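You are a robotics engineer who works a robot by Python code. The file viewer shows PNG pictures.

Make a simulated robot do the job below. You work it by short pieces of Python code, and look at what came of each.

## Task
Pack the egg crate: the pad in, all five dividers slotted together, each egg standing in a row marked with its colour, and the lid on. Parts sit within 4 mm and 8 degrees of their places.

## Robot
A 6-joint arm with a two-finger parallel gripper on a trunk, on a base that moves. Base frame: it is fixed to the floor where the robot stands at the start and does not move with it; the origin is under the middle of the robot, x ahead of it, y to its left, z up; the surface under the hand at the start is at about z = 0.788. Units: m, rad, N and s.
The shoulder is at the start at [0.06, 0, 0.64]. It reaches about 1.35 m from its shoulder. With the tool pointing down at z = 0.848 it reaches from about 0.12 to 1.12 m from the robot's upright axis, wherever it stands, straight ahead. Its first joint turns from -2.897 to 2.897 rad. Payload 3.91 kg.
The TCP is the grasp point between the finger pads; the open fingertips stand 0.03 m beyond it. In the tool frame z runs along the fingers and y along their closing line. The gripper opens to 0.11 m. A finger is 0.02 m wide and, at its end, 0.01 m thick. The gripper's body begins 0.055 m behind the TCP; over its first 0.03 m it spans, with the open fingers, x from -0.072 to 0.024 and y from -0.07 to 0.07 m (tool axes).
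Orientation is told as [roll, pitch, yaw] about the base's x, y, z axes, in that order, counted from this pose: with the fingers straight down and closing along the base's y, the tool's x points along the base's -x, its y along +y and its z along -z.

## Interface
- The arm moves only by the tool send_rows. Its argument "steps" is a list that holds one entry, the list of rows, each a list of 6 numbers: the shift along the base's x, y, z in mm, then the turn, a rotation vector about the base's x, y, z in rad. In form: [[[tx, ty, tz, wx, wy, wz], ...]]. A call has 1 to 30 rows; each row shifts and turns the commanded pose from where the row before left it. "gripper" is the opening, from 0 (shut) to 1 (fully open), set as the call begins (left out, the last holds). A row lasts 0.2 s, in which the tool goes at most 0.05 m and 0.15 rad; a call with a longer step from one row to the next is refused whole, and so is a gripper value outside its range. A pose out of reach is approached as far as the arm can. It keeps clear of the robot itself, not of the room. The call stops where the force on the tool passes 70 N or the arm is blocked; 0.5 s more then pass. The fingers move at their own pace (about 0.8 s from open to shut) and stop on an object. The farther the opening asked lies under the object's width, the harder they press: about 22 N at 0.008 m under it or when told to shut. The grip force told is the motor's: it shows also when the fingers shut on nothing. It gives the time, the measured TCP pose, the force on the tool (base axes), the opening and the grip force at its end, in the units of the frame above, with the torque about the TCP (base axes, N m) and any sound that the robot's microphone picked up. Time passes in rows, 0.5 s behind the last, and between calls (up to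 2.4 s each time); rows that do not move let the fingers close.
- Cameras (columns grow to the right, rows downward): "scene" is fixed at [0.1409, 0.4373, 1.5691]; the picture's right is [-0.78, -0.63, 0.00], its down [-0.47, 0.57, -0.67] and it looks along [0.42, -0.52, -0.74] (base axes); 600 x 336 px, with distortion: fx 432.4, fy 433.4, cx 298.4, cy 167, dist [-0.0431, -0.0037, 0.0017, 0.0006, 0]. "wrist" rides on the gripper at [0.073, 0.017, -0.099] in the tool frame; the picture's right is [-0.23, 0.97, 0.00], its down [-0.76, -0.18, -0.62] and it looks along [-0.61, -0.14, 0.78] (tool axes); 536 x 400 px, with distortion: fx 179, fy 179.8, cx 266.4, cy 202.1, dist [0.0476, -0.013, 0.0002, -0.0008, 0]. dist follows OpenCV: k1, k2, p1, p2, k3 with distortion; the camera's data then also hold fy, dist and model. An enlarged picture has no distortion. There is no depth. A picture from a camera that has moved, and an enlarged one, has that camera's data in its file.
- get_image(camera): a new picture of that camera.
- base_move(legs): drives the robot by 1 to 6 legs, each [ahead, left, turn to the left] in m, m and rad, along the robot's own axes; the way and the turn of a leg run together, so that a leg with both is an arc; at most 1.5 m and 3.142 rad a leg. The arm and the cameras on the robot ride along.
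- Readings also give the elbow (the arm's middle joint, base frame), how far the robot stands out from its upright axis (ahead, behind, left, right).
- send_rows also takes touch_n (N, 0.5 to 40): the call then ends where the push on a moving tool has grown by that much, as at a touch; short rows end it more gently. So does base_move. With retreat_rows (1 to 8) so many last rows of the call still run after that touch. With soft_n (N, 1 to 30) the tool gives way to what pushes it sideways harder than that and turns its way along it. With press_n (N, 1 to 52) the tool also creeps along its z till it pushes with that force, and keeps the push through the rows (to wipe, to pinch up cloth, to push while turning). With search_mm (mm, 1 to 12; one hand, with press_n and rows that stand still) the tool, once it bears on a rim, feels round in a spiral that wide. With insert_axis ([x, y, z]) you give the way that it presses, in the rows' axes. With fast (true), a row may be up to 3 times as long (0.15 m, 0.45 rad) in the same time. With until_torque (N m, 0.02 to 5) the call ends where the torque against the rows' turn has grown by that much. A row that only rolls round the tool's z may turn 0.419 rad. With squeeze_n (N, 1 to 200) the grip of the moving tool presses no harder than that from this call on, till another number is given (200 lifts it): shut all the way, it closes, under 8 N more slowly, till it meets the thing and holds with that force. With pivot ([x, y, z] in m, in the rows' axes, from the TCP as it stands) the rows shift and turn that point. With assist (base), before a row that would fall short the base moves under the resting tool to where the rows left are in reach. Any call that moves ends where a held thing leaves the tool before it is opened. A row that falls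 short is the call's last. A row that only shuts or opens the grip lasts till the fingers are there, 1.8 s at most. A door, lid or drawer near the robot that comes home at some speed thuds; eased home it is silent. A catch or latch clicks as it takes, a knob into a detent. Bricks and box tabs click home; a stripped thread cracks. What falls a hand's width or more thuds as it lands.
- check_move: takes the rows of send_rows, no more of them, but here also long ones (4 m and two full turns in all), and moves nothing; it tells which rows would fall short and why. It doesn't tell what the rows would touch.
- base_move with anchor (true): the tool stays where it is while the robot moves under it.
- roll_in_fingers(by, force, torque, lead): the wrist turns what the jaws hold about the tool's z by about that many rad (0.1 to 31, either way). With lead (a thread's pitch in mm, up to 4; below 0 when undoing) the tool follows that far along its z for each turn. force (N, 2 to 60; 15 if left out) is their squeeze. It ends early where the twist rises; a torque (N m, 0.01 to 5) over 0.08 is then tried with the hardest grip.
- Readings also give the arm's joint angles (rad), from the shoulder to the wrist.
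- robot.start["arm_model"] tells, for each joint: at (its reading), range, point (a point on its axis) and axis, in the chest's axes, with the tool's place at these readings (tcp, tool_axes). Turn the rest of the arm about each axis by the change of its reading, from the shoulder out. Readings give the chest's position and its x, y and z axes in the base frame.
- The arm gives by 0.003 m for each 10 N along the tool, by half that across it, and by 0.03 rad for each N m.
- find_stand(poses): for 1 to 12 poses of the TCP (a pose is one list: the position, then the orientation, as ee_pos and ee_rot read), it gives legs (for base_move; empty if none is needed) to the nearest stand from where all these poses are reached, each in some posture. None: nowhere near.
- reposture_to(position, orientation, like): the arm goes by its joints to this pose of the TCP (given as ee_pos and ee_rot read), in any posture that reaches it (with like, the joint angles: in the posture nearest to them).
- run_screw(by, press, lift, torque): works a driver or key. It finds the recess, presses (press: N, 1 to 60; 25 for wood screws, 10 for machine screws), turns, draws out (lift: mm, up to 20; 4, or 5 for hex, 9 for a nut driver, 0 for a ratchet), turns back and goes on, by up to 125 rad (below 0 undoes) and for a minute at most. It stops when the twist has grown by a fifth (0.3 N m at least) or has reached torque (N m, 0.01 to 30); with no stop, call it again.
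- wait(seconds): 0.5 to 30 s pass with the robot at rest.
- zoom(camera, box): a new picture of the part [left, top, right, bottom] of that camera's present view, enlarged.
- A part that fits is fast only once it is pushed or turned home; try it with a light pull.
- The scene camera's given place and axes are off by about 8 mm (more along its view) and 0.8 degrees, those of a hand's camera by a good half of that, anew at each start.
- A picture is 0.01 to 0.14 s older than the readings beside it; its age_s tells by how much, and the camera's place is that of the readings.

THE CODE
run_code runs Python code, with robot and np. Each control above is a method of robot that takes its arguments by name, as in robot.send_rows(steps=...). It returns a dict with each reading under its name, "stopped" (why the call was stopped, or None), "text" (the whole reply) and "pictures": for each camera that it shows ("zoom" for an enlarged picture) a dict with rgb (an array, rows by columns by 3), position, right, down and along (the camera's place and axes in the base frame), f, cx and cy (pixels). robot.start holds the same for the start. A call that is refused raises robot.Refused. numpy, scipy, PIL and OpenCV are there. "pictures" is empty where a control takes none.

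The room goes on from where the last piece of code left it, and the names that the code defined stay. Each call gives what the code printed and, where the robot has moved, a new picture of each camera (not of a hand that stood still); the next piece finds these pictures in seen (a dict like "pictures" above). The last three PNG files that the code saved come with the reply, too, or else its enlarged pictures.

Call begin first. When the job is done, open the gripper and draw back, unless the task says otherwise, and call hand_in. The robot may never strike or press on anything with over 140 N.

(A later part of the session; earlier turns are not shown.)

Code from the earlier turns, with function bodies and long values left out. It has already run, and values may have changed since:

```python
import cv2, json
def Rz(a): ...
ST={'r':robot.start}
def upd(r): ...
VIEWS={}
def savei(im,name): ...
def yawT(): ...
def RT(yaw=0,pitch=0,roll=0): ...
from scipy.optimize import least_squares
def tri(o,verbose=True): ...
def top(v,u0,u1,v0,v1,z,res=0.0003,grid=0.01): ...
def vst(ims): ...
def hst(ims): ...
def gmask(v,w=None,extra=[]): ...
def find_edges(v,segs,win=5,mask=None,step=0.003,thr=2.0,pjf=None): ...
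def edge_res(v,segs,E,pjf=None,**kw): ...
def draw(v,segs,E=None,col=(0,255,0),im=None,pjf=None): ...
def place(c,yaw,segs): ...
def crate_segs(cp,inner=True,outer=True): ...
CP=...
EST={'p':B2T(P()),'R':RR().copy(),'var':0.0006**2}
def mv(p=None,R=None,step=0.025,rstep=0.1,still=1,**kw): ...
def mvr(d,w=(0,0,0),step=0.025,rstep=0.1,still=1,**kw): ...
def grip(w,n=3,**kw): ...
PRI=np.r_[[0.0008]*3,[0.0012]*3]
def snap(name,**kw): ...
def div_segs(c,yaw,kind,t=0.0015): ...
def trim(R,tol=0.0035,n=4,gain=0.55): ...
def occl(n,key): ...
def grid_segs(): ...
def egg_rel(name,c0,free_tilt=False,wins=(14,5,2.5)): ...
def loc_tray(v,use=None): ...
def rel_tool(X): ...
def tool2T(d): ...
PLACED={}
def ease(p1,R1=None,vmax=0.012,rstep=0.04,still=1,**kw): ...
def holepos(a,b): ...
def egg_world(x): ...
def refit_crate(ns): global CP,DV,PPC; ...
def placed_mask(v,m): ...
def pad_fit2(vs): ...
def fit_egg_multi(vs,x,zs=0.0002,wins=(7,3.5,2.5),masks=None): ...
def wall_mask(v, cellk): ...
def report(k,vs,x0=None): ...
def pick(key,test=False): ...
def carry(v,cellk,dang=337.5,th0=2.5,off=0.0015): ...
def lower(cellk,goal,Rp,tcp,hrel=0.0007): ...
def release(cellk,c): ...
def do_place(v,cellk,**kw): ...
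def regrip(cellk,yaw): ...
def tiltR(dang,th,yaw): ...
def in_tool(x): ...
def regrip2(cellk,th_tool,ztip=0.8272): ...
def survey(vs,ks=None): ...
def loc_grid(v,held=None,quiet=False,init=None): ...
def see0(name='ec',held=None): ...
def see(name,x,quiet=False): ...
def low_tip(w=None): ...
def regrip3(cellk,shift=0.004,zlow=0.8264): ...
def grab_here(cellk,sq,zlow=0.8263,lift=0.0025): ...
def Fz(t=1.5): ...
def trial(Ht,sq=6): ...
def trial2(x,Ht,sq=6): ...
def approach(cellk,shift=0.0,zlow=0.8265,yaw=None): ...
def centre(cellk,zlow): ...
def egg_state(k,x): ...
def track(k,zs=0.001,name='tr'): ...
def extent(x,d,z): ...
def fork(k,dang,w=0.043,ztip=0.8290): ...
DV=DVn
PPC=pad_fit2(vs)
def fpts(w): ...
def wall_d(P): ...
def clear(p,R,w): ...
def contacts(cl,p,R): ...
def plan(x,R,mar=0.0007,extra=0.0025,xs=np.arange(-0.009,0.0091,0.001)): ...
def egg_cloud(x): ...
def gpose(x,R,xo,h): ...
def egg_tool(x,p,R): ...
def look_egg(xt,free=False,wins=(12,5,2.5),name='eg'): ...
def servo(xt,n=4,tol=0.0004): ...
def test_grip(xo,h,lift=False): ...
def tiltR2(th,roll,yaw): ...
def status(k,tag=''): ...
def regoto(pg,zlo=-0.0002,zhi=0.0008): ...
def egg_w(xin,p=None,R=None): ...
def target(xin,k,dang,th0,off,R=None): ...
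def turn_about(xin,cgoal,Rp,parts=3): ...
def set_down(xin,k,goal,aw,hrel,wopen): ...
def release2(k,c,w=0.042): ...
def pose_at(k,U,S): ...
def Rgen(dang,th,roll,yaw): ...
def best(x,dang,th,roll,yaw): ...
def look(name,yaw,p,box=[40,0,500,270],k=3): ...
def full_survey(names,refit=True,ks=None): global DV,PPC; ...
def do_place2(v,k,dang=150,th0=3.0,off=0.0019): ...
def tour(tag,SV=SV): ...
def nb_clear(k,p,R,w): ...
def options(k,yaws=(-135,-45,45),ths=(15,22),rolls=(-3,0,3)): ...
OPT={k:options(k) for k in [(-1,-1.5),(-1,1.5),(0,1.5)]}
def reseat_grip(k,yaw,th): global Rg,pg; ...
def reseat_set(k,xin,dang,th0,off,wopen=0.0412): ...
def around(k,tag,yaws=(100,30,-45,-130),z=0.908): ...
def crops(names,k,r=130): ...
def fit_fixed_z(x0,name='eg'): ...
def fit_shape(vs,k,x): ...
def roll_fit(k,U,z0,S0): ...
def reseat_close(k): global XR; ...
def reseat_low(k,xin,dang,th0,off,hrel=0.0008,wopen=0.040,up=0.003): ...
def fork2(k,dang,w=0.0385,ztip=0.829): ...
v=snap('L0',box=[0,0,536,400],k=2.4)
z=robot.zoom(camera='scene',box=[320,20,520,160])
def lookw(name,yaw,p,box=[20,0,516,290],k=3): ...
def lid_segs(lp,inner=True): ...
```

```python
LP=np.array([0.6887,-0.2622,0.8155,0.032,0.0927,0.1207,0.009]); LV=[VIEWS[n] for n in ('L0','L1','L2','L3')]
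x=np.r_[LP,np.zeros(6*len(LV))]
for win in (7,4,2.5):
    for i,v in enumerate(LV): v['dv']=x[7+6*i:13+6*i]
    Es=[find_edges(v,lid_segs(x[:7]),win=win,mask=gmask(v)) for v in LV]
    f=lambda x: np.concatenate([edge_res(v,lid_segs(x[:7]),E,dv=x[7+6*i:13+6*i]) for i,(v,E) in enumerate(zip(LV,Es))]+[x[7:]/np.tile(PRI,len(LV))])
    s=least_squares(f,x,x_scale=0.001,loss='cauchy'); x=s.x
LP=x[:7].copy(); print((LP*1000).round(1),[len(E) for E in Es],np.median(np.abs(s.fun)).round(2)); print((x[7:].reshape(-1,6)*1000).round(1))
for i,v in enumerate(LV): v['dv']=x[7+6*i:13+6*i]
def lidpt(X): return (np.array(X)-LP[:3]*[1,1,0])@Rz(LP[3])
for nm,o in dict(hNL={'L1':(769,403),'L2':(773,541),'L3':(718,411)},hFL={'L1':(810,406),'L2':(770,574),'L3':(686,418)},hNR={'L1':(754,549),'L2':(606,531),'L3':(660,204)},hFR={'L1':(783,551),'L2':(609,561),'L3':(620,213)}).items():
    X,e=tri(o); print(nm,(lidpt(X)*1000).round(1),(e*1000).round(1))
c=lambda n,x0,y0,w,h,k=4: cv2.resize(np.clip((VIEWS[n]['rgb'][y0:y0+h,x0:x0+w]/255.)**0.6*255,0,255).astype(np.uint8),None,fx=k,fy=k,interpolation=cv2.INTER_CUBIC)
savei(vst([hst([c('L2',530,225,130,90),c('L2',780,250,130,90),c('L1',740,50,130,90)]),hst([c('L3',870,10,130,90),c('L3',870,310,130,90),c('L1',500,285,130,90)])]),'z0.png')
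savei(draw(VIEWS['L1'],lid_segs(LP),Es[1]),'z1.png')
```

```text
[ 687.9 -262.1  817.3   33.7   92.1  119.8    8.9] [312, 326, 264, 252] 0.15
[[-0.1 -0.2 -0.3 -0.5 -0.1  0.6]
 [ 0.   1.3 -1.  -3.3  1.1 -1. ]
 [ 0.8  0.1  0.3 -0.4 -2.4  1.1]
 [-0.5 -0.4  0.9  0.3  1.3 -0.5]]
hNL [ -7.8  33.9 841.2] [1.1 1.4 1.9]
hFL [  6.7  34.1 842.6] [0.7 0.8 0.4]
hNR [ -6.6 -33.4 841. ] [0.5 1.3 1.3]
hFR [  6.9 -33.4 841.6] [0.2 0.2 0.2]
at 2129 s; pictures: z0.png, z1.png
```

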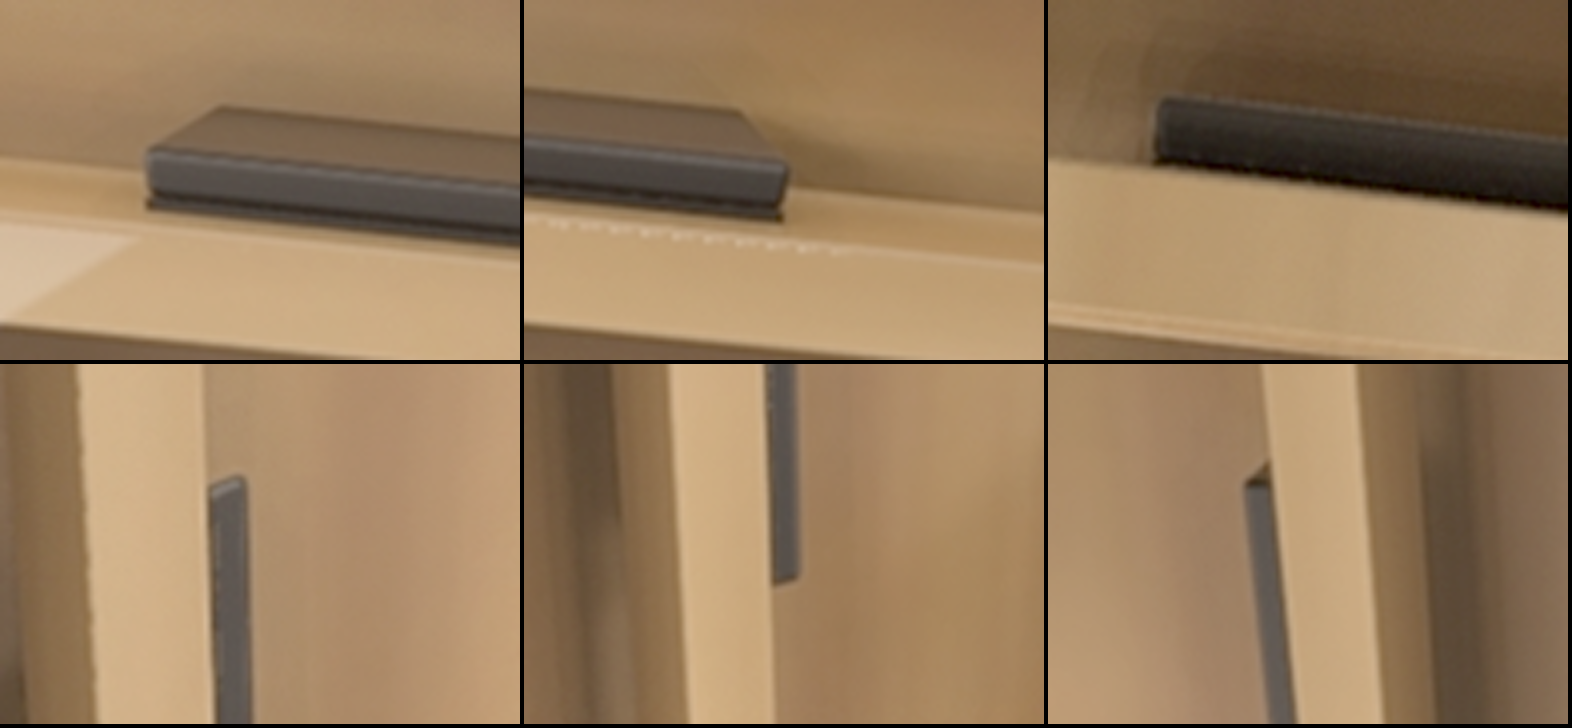

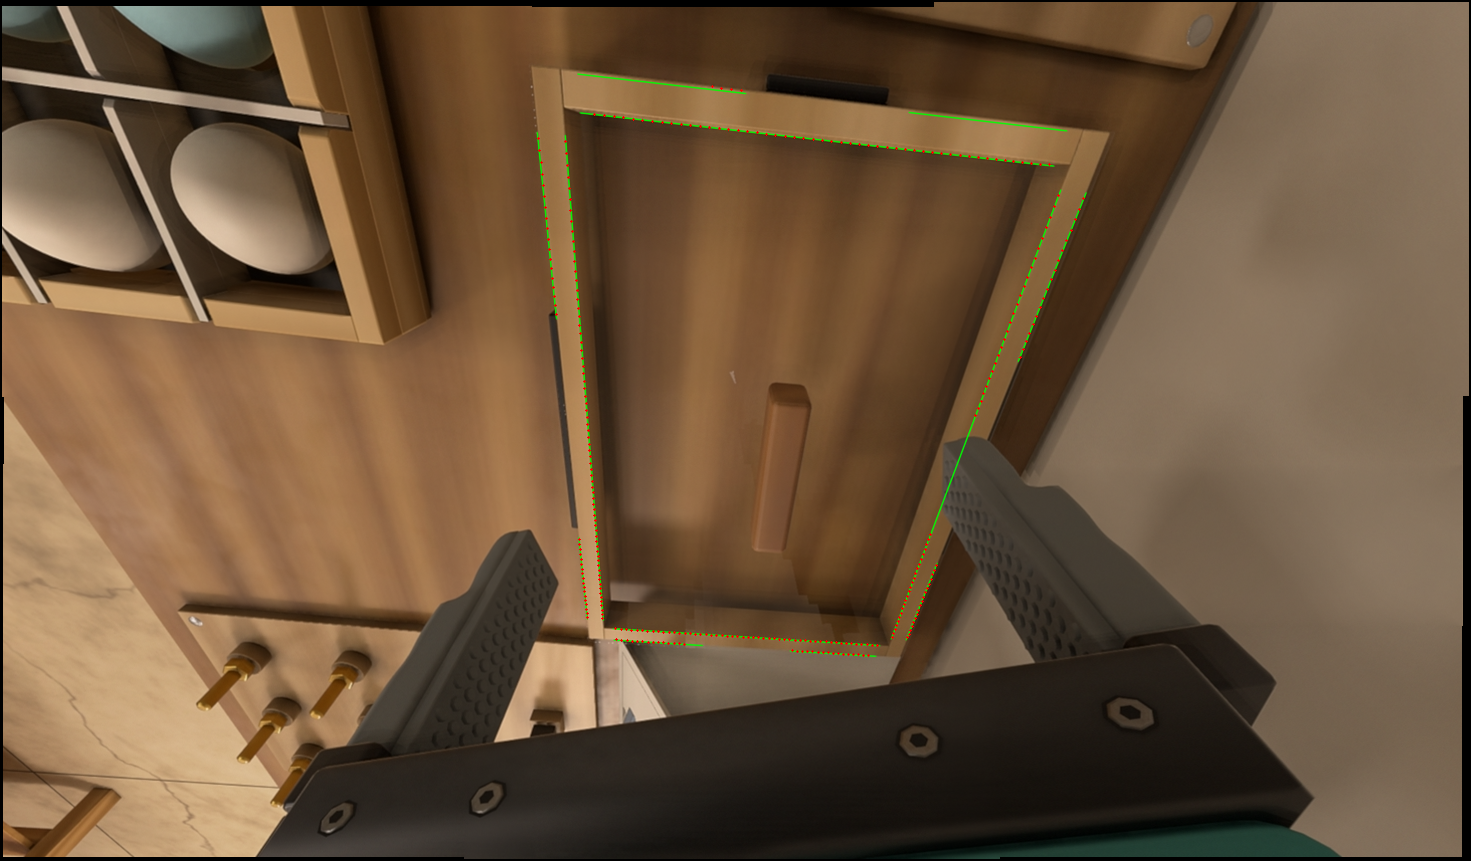

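```python
x=np.r_[LP[:4],x[7:]]; SZ=np.r_[CP[4]+CP[6],CP[5]+CP[6],CP[6]]
f=lambda x: np.concatenate([edge_res(v,lid_segs(np.r_[x[:4],SZ]),E,dv=x[4+6*i:10+6*i]) for i,(v,E) in enumerate(zip(LV,Es))]+[x[4:]/np.tile(PRI,len(LV))])
s=least_squares(f,x,x_scale=0.001,loss='cauchy'); LP=np.r_[s.x[:4],SZ]; print((LP*1000).round(1),np.median(np.abs(s.fun)).round(2))
def refit_all(names):
    global DV
    for n in names:
        v=VIEWS[n]; v['dv']=np.zeros(6); m=gmask(v); placed_mask(v,m); segs=crate_segs(CP)
        for win in (10,4,2):
            E=find_edges(v,segs,win=win,mask=m); s=least_squares(lambda dv: np.r_[edge_res(v,segs,E,dv=dv),dv/PRI],v['dv'],x_scale=0.001,loss='cauchy'); v['dv']=s.x
        print('  rim',n,len(E),np.median(np.abs(s.fun[:-6])).round(2),(s.x*1000).round(1))
    DVn=[]
    for kind,c,y in DV:
        n_=np.array([-np.sin(y),np.cos(y),0]); x=np.array([0.,y])
        ms=[]
        for n in names: m=gmask(VIEWS[n]); placed_mask(VIEWS[n],m); ms.append(m)
        for win in (4,2.5,2):
            Es=[find_edges(VIEWS[n],div_segs(c+n_*x[0],x[1],kind),win=win,mask=m) for n,m in zip(names,ms)]
            f=lambda x: np.concatenate([edge_res(VIEWS[n],div_segs(c+n_*x[0],x[1],kind),E) for n,E in zip(names,Es) if len(E)])
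            s=least_squares(f,x,x_scale=0.001,loss='soft_l1' if win>3 else 'cauchy',f_scale=0.7); x=s.x
        cc=c+n_*x[0]; DVn.append((kind,cc,x[1])); print(' ',kind,len(s.fun),np.median(np.abs(s.fun)).round(2),'shift',round(x[0]*1000,2),'in crate',(((cc-CP[:3])@Rz(CP[3]))*1000).round(1),'yaw',round(((x[1]-CP[3]+np.pi/4)%(np.pi/2)-np.pi/4)*1000,1))
    DV=DVn; refit_crate(names)
mv([0.55,-0.16,0.95]); mv([0.45,-0.05,0.93])
SV2=[(100,0.45,-0.05),(90,0.435,-0.15),(20,0.46,-0.06),(0,0.46,-0.16),(-70,0.435,-0.08),(-90,0.435,-0.18),(-158,0.41,-0.16),(-160,0.41,-0.06)]
names=tour('p',SV2); refit_all(names)
savei(full_survey(names,refit=False,ks=sorted(PLACED,key=lambda k:(-k[1],k[0]))),'z0.png')
```

```text
[ 687.8 -262.4  815.8   33.7   92.5  120.5    8.9] 0.16
  rim p0 203 0.04 [-0.8 -0.4 -0.5 -0.4  0.8 -0.2]
  rim p1 195 0.16 [ 0.2 -1.  -0.3 -1.3 -0.1 -0.2]
  rim p2 237 0.16 [ 0.   1.   0.2 -0.3  1.3 -0.2]
  rim p3 241 0.09 [ 0.4  0.7  0.9  2.2  0.3 -0.3]
  rim p4 204 0.18 [ 1.2 -0.6 -0.6 -0.9  0.2 -0.6]
  rim p5 189 0.06 [-0.6  0.5 -0.6  0.2 -0.5  0.1]
  rim p6 236 0.19 [-0.8 -1.4 -0.3  0.3 -0.4 -2. ]
  rim p7 247 0.12 [-0.2 -0.2 -0.6 -2.3 -1.2 -0.6]
  L 773 0.24 shift -0.66 in crate [-28.    0.   -0.5] yaw 2.4
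  L 755 0.24 shift -0.6 in crate [27.8  0.  -0.5] yaw 1.1
  S 505 0.27 shift 0.55 in crate [  0.  -55.3  -0.5] yaw -0.4
  S 634 0.35 shift 0.69 in crate [ 0.   0.1 -0.5] yaw 0.6
  S 404 0.24 shift 0.38 in crate [ 0.  55.9 -0.5] yaw 0.4
crate moved [0.  0.2 0. ] 0.5
grid n 266 med 0.14 dv [-0.9 -0.5 -0.5  0.7  0.1  0.4]
grid n 265 med 0.22 dv [ 0.2 -0.9 -0.3 -0.4 -0.7  0.5]
grid n 317 med 0.19 dv [-0.   1.1  0.2  0.1  0.9  0.4]
grid n 334 med 0.19 dv [ 0.6  1.   1.   1.9  0.6 -0.3]
grid n 267 med 0.21 dv [ 1.3 -0.4 -0.6 -0.4  0.6 -0.1]
grid n 269 med 0.18 dv [-0.5  0.8 -0.6  0.1 -0.4  0.1]
grid n 327 med 0.2 dv [-0.7 -0.8 -0.2 -0.7 -0.5 -0.6]
grid n 296 med 0.21 dv [-0.1 -0.3 -0.5 -0.8 -1.2 -0.1]
(-1, 1.5) [18, 11, 56, 14, 54, 0, 33, 47] 0.26 z 811.2 lean [-3.7 -3.1] 4.9 S [-1.8 -1.7] U [-0.6 -0.7] from cell [-0.7 -2.8]
(0, 1.5) [44, 10, 54, 44, 60, 0, 43, 60] 0.2 z 810.9 lean [-4.2 -3.5] 5.5 S [-2.  -1.5] U [-0.6 -0.3] from cell [-0.9 -2.6]
(1, 1.5) [44, 4, 40, 29, 55, 0, 19, 60] 0.24 z 810.8 lean [-5.6 -2.4] 6.1 S [-1.8 -1.4] U [ 0.1 -0.6] from cell [-0.7 -2.5]
(-1, 0.5) [58, 27, 60, 33, 48, 51, 37, 47] 0.25 z 810.9 lean [-1.3  8. ] 8.1 S [-1.8  2.6] U [-1.4 -0.1] from cell [-0.5  2.3]
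(0, 0.5) [60, 39, 58, 60, 48, 33, 60, 60] 0.22 z 810.9 lean [-0.7  8.2] 8.3 S [-1.3  2.8] U [-1.1  0. ] from cell [0.  2.5]
(1, 0.5) [60, 35, 44, 22, 29, 26, 37, 60] 0.25 z 810.9 lean [-0.9  8.5] 8.6 S [-1.2  3. ] U [-0.9  0.1] from cell [0.1 2.8]
(-1, -0.5) [40, 44, 36, 56, 22, 55, 43, 17] 0.22 z 810.9 lean [-0.4  8.9] 8.9 S [-1.1  2.6] U [-0.9 -0.4] from cell [0.3 2.4]
(0, -0.5) [51, 54, 51, 58, 38, 60, 58, 32] 0.23 z 810.7 lean [-0.2 10.7] 10.7 S [-1.   2.8] U [-1.  -0.9] from cell [0.4 2.6]
(1, -0.5) [58, 45, 26, 46, 34, 60, 51, 49] 0.24 z 810.7 lean [-3.  10.9] 11.3 S [-1.1  2.9] U [-0.1 -0.8] from cell [0.1 2.8]
(-1, -1.5) [0, 60, 23, 60, 29, 51, 45, 6] 0.17 z 811.0 lean [-3.6 -5.7] 6.8 S [-1.5 -1.8] U [-0.2  0.2] from cell [-0.3 -3. ]
(0, -1.5) [0, 60, 48, 60, 18, 57, 60, 45] 0.19 z 811.0 lean [-4.4 -4.1] 6.0 S [-1.3 -1.7] U [ 0.2 -0.3] from cell [-0.2 -2.8]
(1, -1.5) [0, 58, 35, 41, 9, 34, 57, 41] 0.22 z 811.1 lean [4.3 6.9] 8.1 S [-0.1  2.7] U [-1.6  0.3] from cell [1.6 2.3]
at 2155 s; pictures: scene, wrist, z0.png
```

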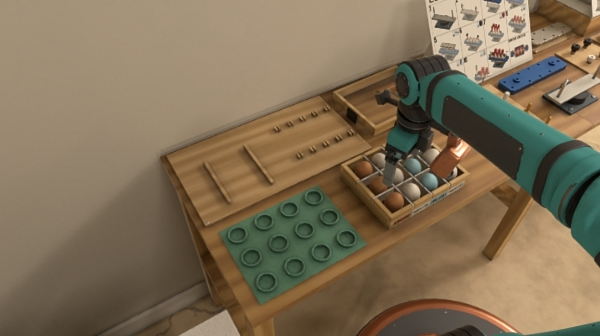

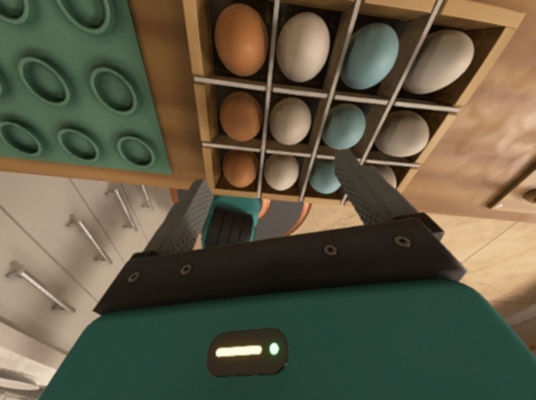

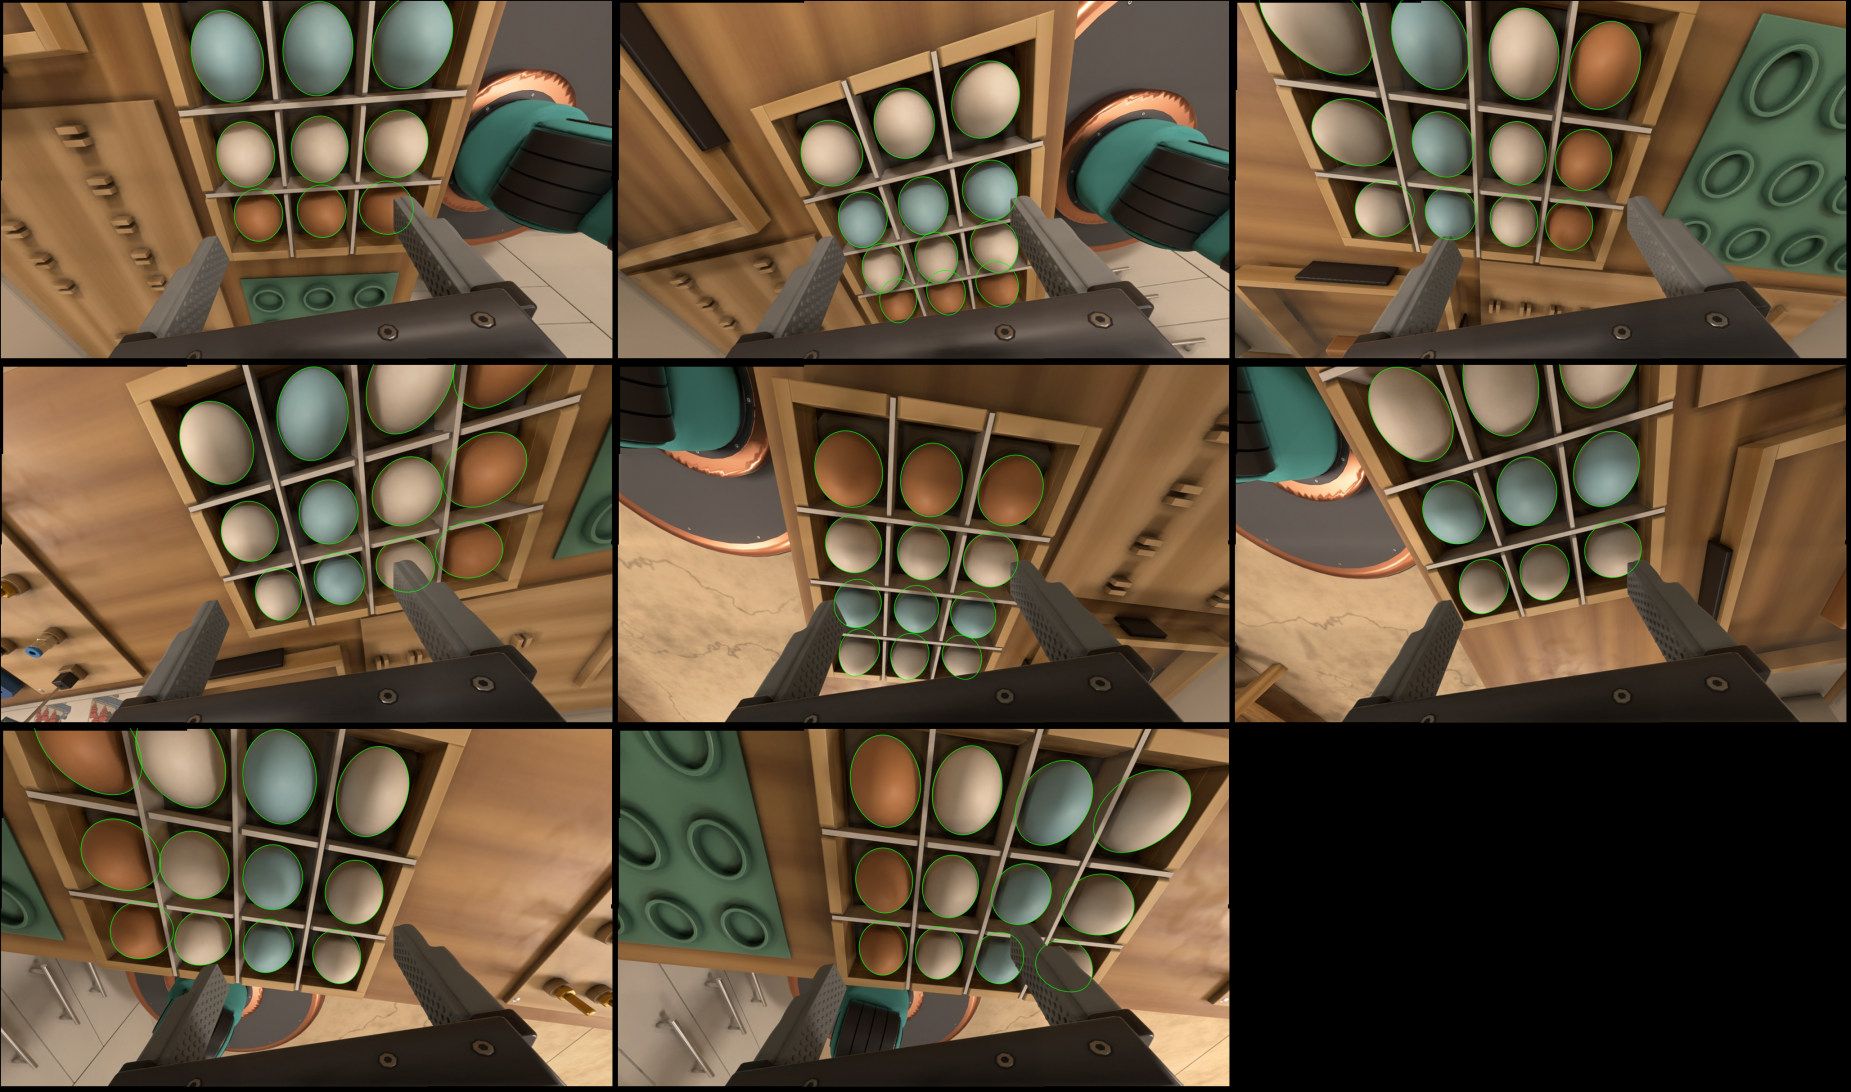

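```python
HC=np.array([-0.00055,0.00055])
def push_over(k,thend=1.7,ztip=0.8325,bias=0):
    x=PLACED[k].copy(); S,U,lv=egg_state(k,x); dang=np.degrees(np.arctan2(-lv[1],-lv[0]))%360+bias
    d=np.array([np.cos(np.radians(dang)),np.sin(np.radians(dang))]); n_=np.array([-d[1],d[0]]); track.d=d; yaw=(dang+180)%180-90; R=RT(yaw)
    lo,hi=extent(x,d,ztip-0.0008); w=hi-lo+0.0035; c_=d*((lo+hi)/2+0.0005)+n_*(n_@(holepos(*k)[:2]+U))
    nb=[round(nb_clear(k,np.r_[c_+d*s,ztip+0.03],R,w)*1000,1) for s in (0,0.004,0.008)]; print(k,'dang',round(dang),'w',round(w*1000,1),'nb',nb); assert min(nb)>1.2
    if EST['p'][2]<0.885: mvr([0,0,0.89-EST['p'][2]],step=0.01)
    if abs(yaw-yawT())>120: mv(None,RT((yaw+yawT())/2))
    if ST['r']['grip_width']>w-0.004: mv(np.r_[c_,0.893],R,gripper=0.025/0.11,still=0)
    mv(np.r_[c_,0.888],R,gripper=w/0.11,still=2); trim(R,tol=0.008,n=2); see0()
    tcp=np.r_[c_,ztip+0.03]
    r=mvr(tcp+[0,0,0.005]-EST['p'],step=0.005,touch_n=2,still=1); assert not r['stopped']
    see0(); mvr((tcp-EST['p'])*[0.8,0.8,0.9],step=0.0012,still=2); see0()
    w=ST['r']['grip_width']; zt=EST['p'][2]-0.0308
    xs=pose_at(k,U,U+d*0.0195*np.radians(thend)); xs[2]=0.811
    lo0,hi0=extent(x,d,zt); lo1,hi1=extent(xs,d,zt); s0=EST['p'][:2]@d; trav=lo1+w/2-s0
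    print('  w',w,'gap',round((lo0-(s0-w/2))*1000,1),round((s0+w/2-hi0)*1000,1),'travel',round(trav*1000,1)); assert 0.003<trav<0.011
    r=mvr(np.r_[d*trav,0],step=0.0022,still=2,touch_n=1.8)
    Sg=HC+0.0024*(U+d*0.002-HC)/np.linalg.norm(U+d*0.002-HC); PLACED[k]=pose_at(k,U,Sg); PLACED[k][2]=0.811
    v=track(k,zs=0.0004); return d,v
def leave(d):
    mvr(np.r_[-d*0.0003,0.003],step=0.001,still=0); mvr([0,0,0.024],step=0.006)
k=(1,-1.5); d,v=push_over(k); savei(v['im'],'z0.png')
```

```text
(1, -1.5) dang 238 w 35.9 nb [np.float64(12.4), np.float64(14.8), np.float64(17.3)]
trim [ 1.2 -1.9 -0.8]
  w 0.0366 gap 1.6 4.0 travel 8.3
  n [49] med 0.11 S [ 0.3 -0.9] U [-1.8  0.7] lean [ 6.4 -4.6] z 810.5 tool [-3.7 -2.8] low 834.0 F [-0.2 -0.2  0.2]
at 2168 s; pictures: scene, wrist, z0.png
```

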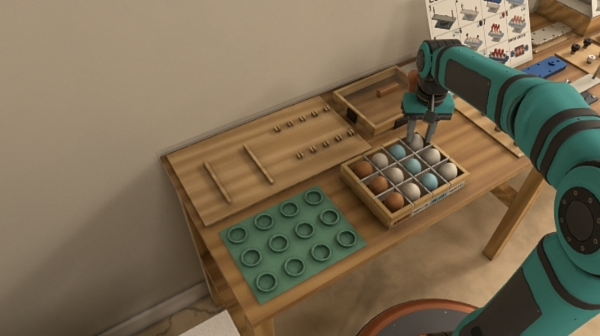

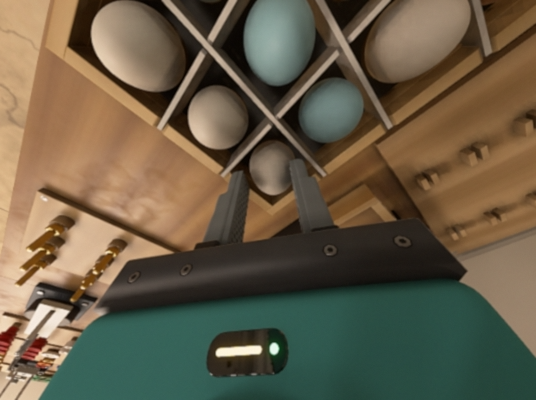

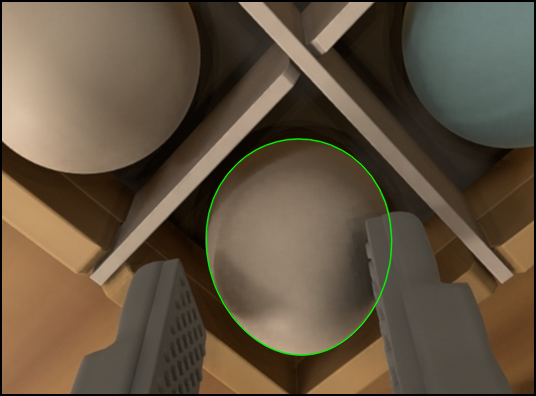

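```python
d2=np.array([np.cos(np.radians(205)),np.sin(np.radians(205))]); track.d=d2; ims=[]
for i in range(3):
    r=mvr(np.r_[d2*0.0016,0],step=0.0008,still=2,touch_n=1.5); v=track(k,zs=0.0004); ims.append(v['im']); S,U,lv=egg_state(k,PLACED[k])
    if r['stopped'] or S[0]<-0.0014: break
savei(hst(ims),'z0.png')
```

```text
>> stopped in row 4 the force on the tool changed by as much as was asked; the commanded pose now lies on the row's line, as far along as the tool got
STOP stopped in row 4: the force on the tool changed by as much as was asked; the commanded pose now lies on the row's line, as far along as the tool got
  n [46] med 0.08 S [-0.6 -1.7] U [-1.9  0.7] lean [ 3.7 -6.9] z 810.5 tool [-5.1 -3.5] low 833.3 F [0.5 0.9 1.2]
at 2170 s; pictures: scene, wrist, z0.png
```

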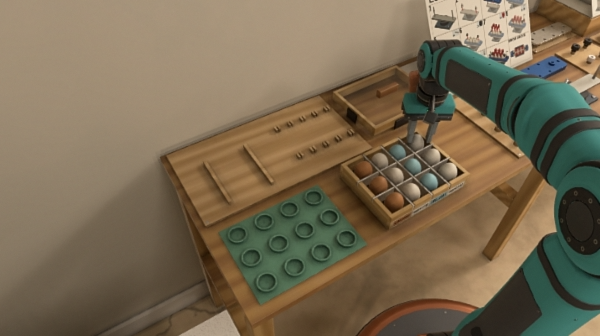

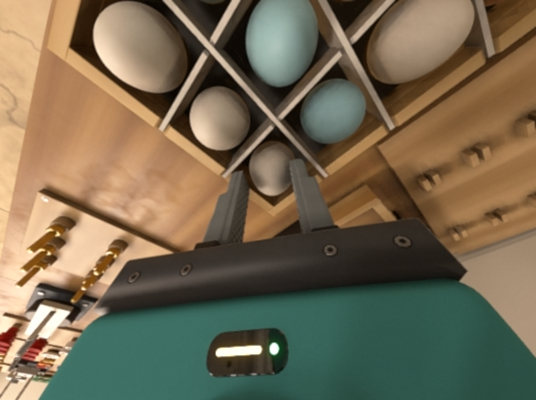

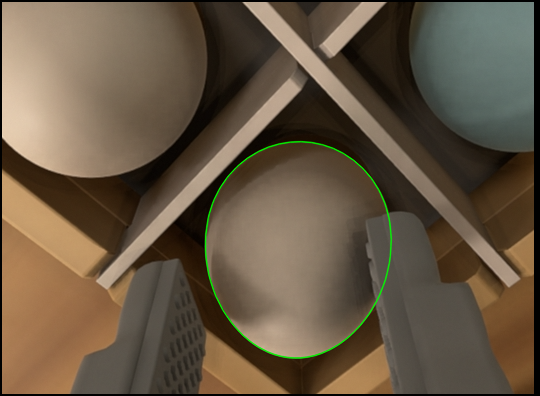

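```python
mvr(np.r_[-d*0.0008,0.002],step=0.0007,still=0); mvr([0,0,0.025],step=0.006)
names=around(k,'r',yaws=(60,-40,-140)); full_survey(names,refit=False,ks=[(1,-1.5),(0,-1.5),(1,-0.5),(0,-0.5)]); savei(crops(names,k),'z0.png')
OPT[k]=options(k,yaws=(-45,),ths=(18,22),rolls=(-2,0,2))
```

```text
grid n 224 med 0.19 dv [ 0.7  0.5  0.7 -0.1 -0.6  0.7]
grid n 279 med 0.13 dv [-0.3  0.7  0.4  1.1  0.5  0.7]
grid n 266 med 0.21 dv [-0.3  0.7  0.6  0.8 -1.2 -0. ]
(1, -1.5) [49, 60, 49] 0.17 z 811.0 lean [ 3.8 -6.7] 7.7 S [-0.5 -1.5] U [-1.8  0.8] from cell [ 1.2 -2.8]
(0, -1.5) [49, 60, 41] 0.18 z 811.2 lean [-4.2 -4. ] 5.8 S [-1.4 -1.7] U [ 0.1 -0.3] from cell [-0.3 -2.8]
(1, -0.5) [41, 58, 51] 0.23 z 810.5 lean [-2.9 11.6] 11.9 S [-1.1  2.8] U [-0.1 -1.1] from cell [0.1 2.8]
(0, -0.5) [15, 60, 21] 0.25 z 810.6 lean [ 1.1 11.7] 11.7 S [-1.1  2.6] U [-1.5 -1.3] from cell [0.3 2.6]
(1, -1.5) yaw -45 th 18 roll -2 [17.9 17.9] xo 9 h 13.4 w 38.5 nb 7.8
(1, -1.5) yaw -45 th 22 roll 0 [17.  14.6] xo 9 h 11.8 w 39.5 nb 8.6
at 2187 s; pictures: scene, wrist, z0.png
```

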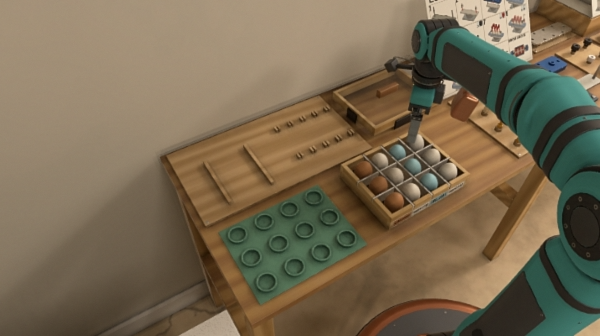

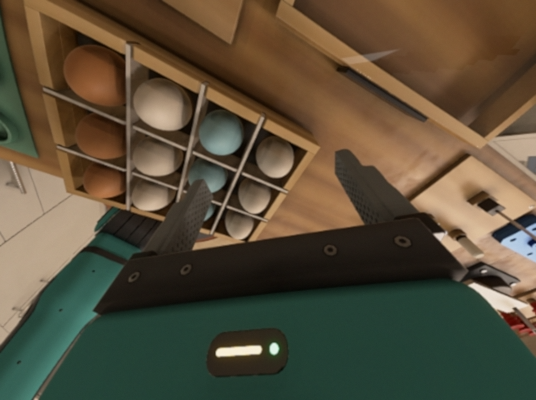

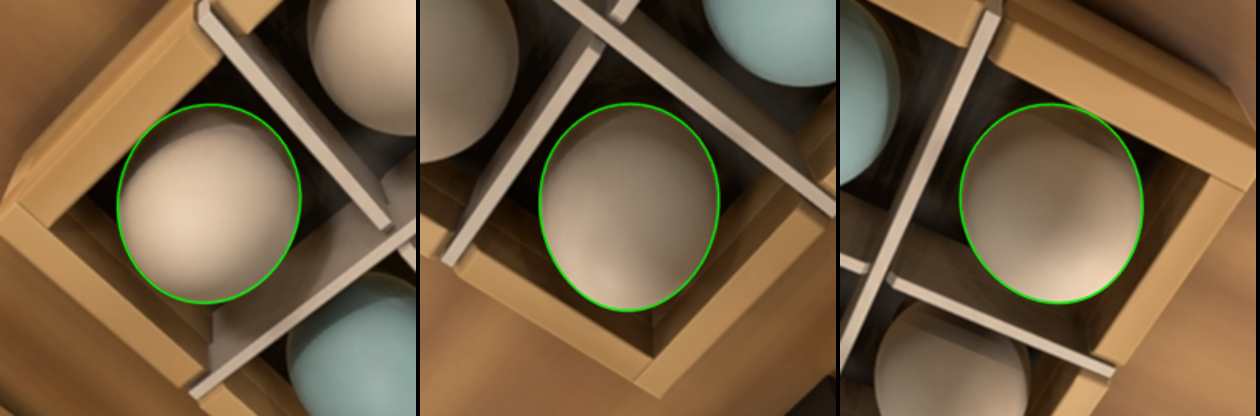

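```python
PPC=PPC.copy(); PPC[:2]+=[-0.0005,0.00055]; HC=np.zeros(2); print('pad rel crate',((PPC[:2]-CP[:2])*1000).round(1))
for kk in PLACED: S,U,lv=egg_state(kk,PLACED[kk]); print(kk,(S*1000).round(1),round(np.linalg.norm(S)*1000,2),round(np.degrees(np.arctan2(S[1],S[0]))%360),(U*1000).round(1))
v,im=reseat_grip(k,-45,18); savei(im,'z0.png')
```

```text
pad rel crate [ 0.9 -0.3]
(1, -0.5) [-0.6  2.2] 2.32 105 [ 0.4 -1.7]
(1, 0.5) [-0.7  2.5] 2.57 107 [-0.4 -0.4]
(0, -0.5) [-0.6  2.1] 2.19 107 [-1.  -1.9]
(0, 0.5) [-0.8  2.3] 2.41 110 [-0.6 -0.5]
(-1, -0.5) [-0.6  2.1] 2.16 106 [-0.4 -1. ]
(-1, 0.5) [-1.3  2.1] 2.46 123 [-0.9 -0.7]
(-1, 1.5) [-1.3 -2.3] 2.64 239 [-0.1 -1.2]
(1, 1.5) [-1.3 -2. ] 2.36 238 [ 0.6 -1.2]
(0, 1.5) [-1.5 -2.1] 2.54 234 [-0.1 -0.9]
(-1, -1.5) [-1.  -2.3] 2.52 247 [ 0.3 -0.4]
(0, -1.5) [-0.9 -2.2] 2.39 249 [ 0.6 -0.9]
(1, -1.5) [-0. -2.] 2.03 270 [-1.3  0.3]
trim [-1.5 -3.   2.7]
egg n 47 med 0.08 c [ 20.2  -0.4 -68.1] tilt [  0.1 -10.4]
 p-pg [-1.   0.3 25.2] clear 22.2 pred [ 19.9  -0.4 -67.7] w 0.0391 sc 245 rerr [-1. -2.  5.]
egg n 41 med 0.08 c [ 14.2  -0.8 -52.5] tilt [  0.1 -10.4]
 p-pg [0.3 0.4 8.5] clear 6.0 pred [ 14.   -0.7 -52.1] w 0.0391 sc 214 rerr [-2. -2.  5.]
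egg n 40 med 0.05 c [ 11.1  -0.1 -44.6] tilt [  0.1 -10.3]
 p-pg [ 0.4 -0.2  0.1] clear 1.2 pred [ 10.9  -0.1 -44.3] w 0.0391 sc 198 rerr [-3. -2.  5.]
free [0.23 0.05 0.05]
egg n 40 med 0.05 c [ 11.2  -0.1 -44.8] tilt [ -0.1 -10. ]
  model [ 10.9  -0.1 -44.3] [  0.2 -10.3]
 rollfit n 39 med 0.34 S [ 0. -2.] in tool [ 10.9  -0.  -44.3] [  0.  -10.3]
closed 0.0348 [-0.23  0.1   0.86] 5.8
 rollfit n 32 med 0.21 S [ 0.2 -1.8] in tool [ 10.9  -0.  -44.9] [ -0.8 -10.5]
egg n 33 med 0.02 c [ 11.3  -0.2 -45.7] tilt [-0.9 -9.4]
egg n 32 med 0.05 c [ 11.   -0.1 -45.1] tilt [ -0.8 -10.5]
0.0337 [-0.15 -0.18  0.78]
egg n 31 med 0.21 c [ 11.4  -0.3 -46.9] tilt [ -0.8 -10.5]
egg n 31 med 0.02 c [ 11.5  -0.5 -47. ] tilt [ -2.9 -10.1]
egg [ 492.8 -194.7  809.8] [ 6.4 -4.9]
at 2211 s; pictures: scene, wrist, z0.png
```

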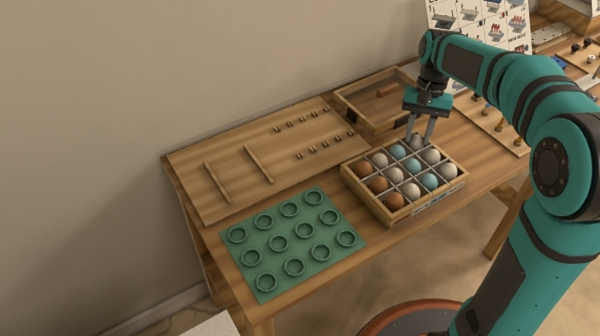

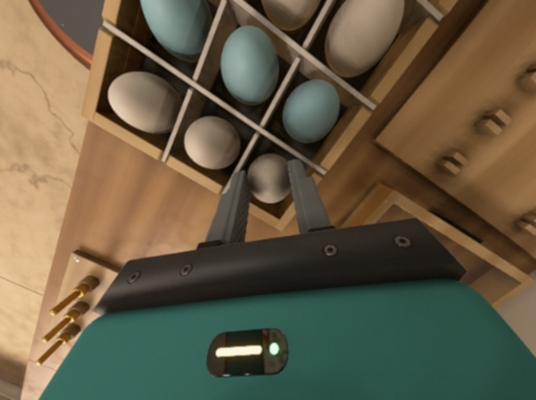

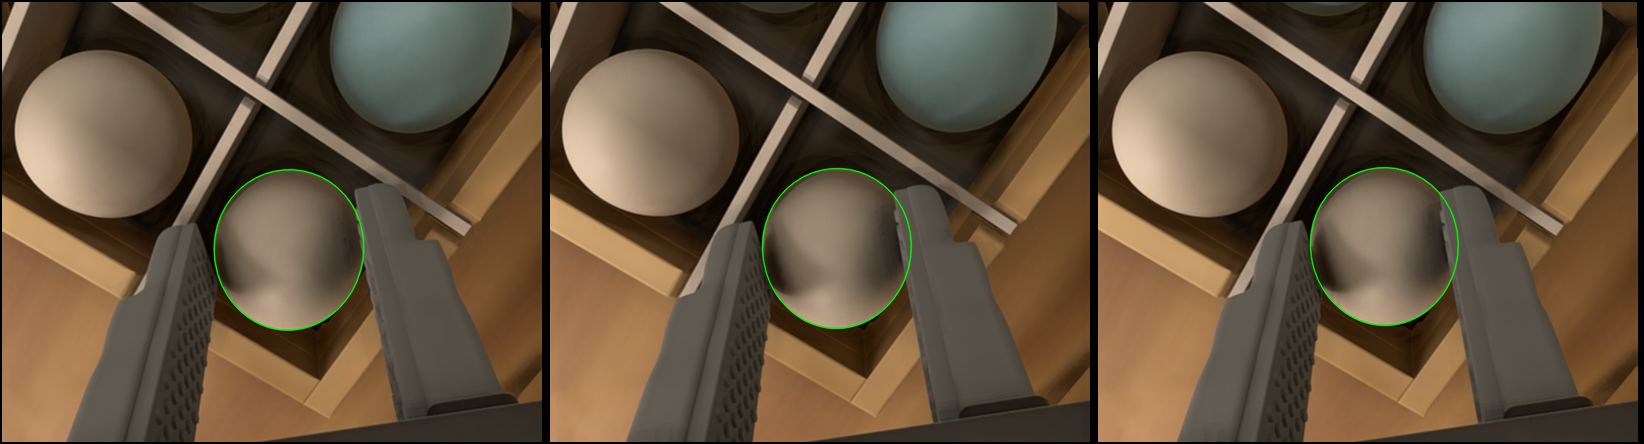

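```python
grip(0.0395,n=4); mvr([0,0,0.026],step=0.005,still=2)
g=see0(); v=snap('tr',box=[200,105,330,215],k=4); v['dv']=g['dv'].copy()
x,n,med=fit_egg_multi([v],PLACED[k],zs=0.0002,wins=(9,4,2.5),masks=[wall_mask(v,k)]); PLACED[k]=x; S,U,lv=egg_state(k,x); print(n,med,S*1000,U*1000,np.degrees(lv))
PLACED[k][2]=0.8109
OPT[k]=options(k,yaws=(-45,),ths=(25,),rolls=(-2,0,2))
v,im=reseat_grip(k,-45,25); savei(im,'z0.png')
```

```text
[48] 0.07714765648099586 [ 0.3627 -1.706 ] [-1.7752 -0.4801] [ 6.2816 -3.6019]
(1, -1.5) yaw -45 th 25 roll 2 [15.3 15.3] xo 9 h 11.4 w 39.7 nb 10.3
trim [-2.1  3.1 -3.2]
egg n 46 med 0.07 c [ 23.9   1.1 -65.9] tilt [  0.1 -18. ]
 p-pg [-0.1 -0.  27.1] clear 22.0 pred [ 24.1   1.1 -66.2] w 0.041 sc 242 rerr [-2.  2. -3.]
egg n 43 med 0.07 c [ 16.    0.7 -48.7] tilt [  0.1 -18. ]
 p-pg [-0.4 -0.2  8.2] clear 4.3 pred [ 16.1   0.8 -49. ] w 0.041 sc 211 rerr [-1.  2. -3.]
egg n 41 med 0.07 c [ 11.8   0.  -40.9] tilt [  0.1 -18. ]
 p-pg [ 0.2 -0.2 -0.7] clear 0.4 pred [ 12.    0.1 -41.1] w 0.041 sc 202 rerr [-2.  2. -3.]
free [-0.28 -0.15  0.09]
egg n 41 med 0.06 c [ 12.   -0.1 -41.3] tilt [ -0.2 -17. ]
  model [ 12.    0.1 -41.1] [  0.1 -18. ]
 rollfit n 39 med 0.18 S [ 0.3 -1.7] in tool [ 12.    0.  -41.1] [  0.3 -17.9]
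closed 0.0366 [-0.68  0.17  0.88] 6.1
 rollfit n 35 med 0.24 S [ 0.2 -1.9] in tool [ 11.8   0.3 -41.7] [  1. -18.]
egg n 35 med 0.04 c [ 11.9   0.2 -42. ] tilt [  0.4 -16.3]
egg n 35 med 0.06 c [ 11.6   0.4 -41.3] tilt [  1. -18.]
0.0366 [-0.2   0.02  0.11]
0.0366 [-0.04 -0.08 -0.74]
egg n 35 med 0.06 c [ 11.6   0.4 -41.3] tilt [  1. -18.]
egg n 35 med 0.03 c [ 11.9   0.3 -42. ] tilt [  0.3 -16.4]
egg [ 493.  -194.3  813.3] [ 7.5 -4.9]
at 2239 s; pictures: scene, wrist, z0.png
```

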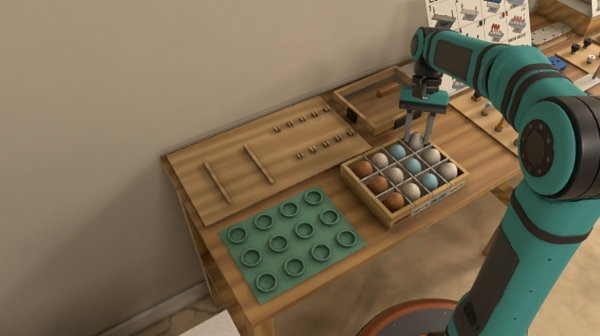

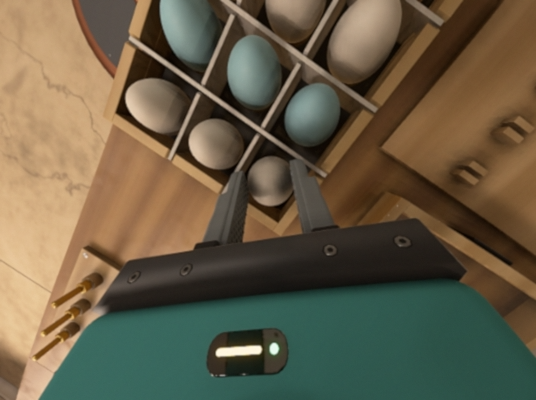

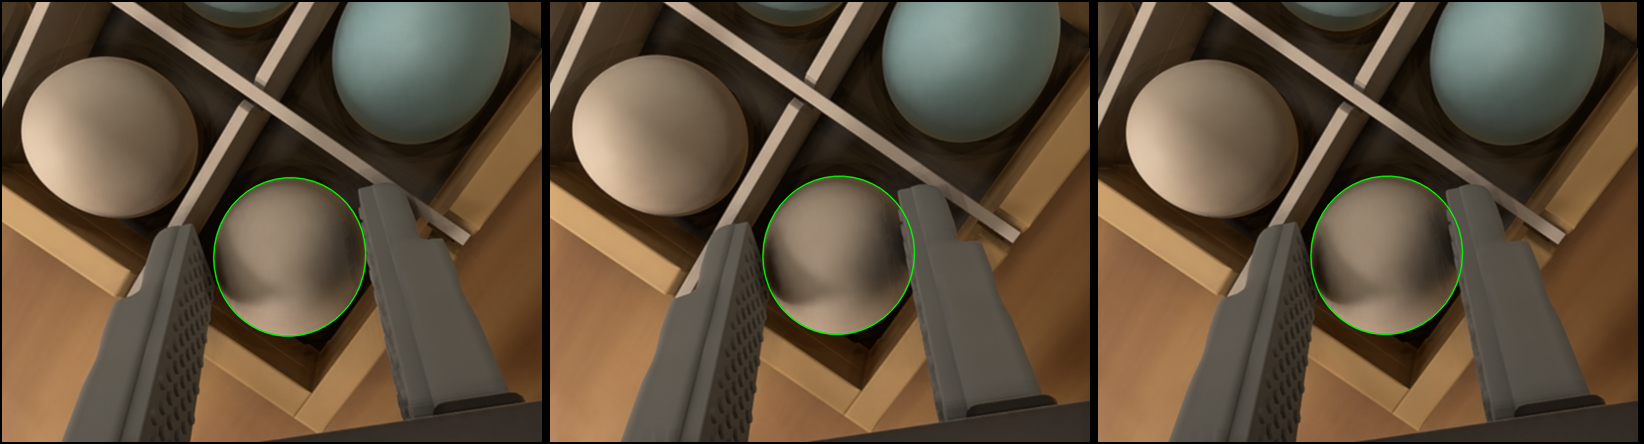

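```python
xin=XR*0.5+v['x']*0.5
savei(reseat_low(k,xin,250,3.4,0.0016,hrel=0.0006,wopen=0.0405,up=0.0035),'z1.png')
names=around((1,-0.5),'r',yaws=(90,0,-90)); full_survey(names,refit=False,ks=[(1,-1.5),(0,-1.5),(1,-0.5),(0,-0.5),(1,0.5),(0,0.5)]); savei(crops(names,k),'z0.png')
```

```text
now [ 493.  -194.3  813.5] [ 6.6 -4.5]
hrel 0.003100000000000001 nb 0.006644314753885096
  turn 1 [-0.1  0.6  0.2] [ 2.7 -3.9] 0.0366
  turn 2 [ 0.  -0.1  0.2] [-1.2 -3.2] 0.0366
egg n 35 med 0.04 c [ 12.    0.2 -42.2] tilt [  0.5 -16.2]
  err [-0.4 -0.4  3.4] lean [-1.3 -3.3] clear 0.8
  err [0.5 0.4 2.9] lean [-1.3 -3.3] clear 0.7
  err [ 0.2 -0.4  3.5] lean [-1.3 -3.3] clear 1.1
  err [-0.5  0.2  3.1] lean [-1.3 -3.3] clear 0.5
  err [-0.5  0.2  3.1] lean [-1.3 -3.3] clear 0.5
  err [-0.3  0.2  2.6] lean [-1.3 -3.3] clear 0.0
  err [ 0.2 -0.8  2.8] lean [-1.3 -3.2] clear 0.5
  err [-0.2 -0.1  3.5] lean [-1.3 -3.3] clear 1.0
[-0.03  0.04 -0.54] 0.0368
grid n 253 med 0.2 dv [-0.   0.5  0.5  0.3 -0.1  0. ]
(1, -1.5) n [48] med 0.09 off [-0.4 -2.5] lean(u,v) [ 0.1 -4.4] |lean| 4.4 z 811.3
S [-0.4 -2.2] U [-0.4 -0.7]
grid n 280 med 0.22 dv [-1.6  0.5  1.3 -0.1  0.3  1. ]
grid n 320 med 0.21 dv [ 0.   0.3  0.7 -0.5  0.7  0.7]
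grid n 264 med 0.23 dv [-1.2  0.2  0.6 -0.2 -0.5 -0. ]
(1, -1.5) [43, 41, 60] 0.16 z 811.2 lean [ 0.3 -4.9] 4.9 S [-0.4 -2.1] U [-0.5 -0.4] from cell [ 0.5 -2.7]
(0, -1.5) [35, 60, 60] 0.19 z 811.0 lean [-4.8 -4. ] 6.2 S [-0.9 -2.1] U [ 0.7 -0.8] from cell [-0.4 -2.7]
(1, -0.5) [45, 46, 54] 0.19 z 810.5 lean [-2.9 11.8] 12.2 S [-0.6  2.1] U [ 0.4 -1.9] from cell [0.1 2.6]
(0, -0.5) [32, 60, 40] 0.22 z 810.7 lean [-0.6 12.2] 12.2 S [-0.4  2. ] U [-0.2 -2.1] from cell [0.5 2.6]
(1, 0.5) [60, 36, 42] 0.24 z 810.8 lean [-0.5  8.6] 8.6 S [-0.8  2.5] U [-0.6 -0.4] from cell [0.1 2.8]
(0, 0.5) [54, 60, 28] 0.23 z 810.8 lean [-0.5  8.7] 8.8 S [-0.7  2.3] U [-0.6 -0.7] from cell [0.1 2.6]
at 2268 s; pictures: scene, wrist, z1.png, z0.png
```

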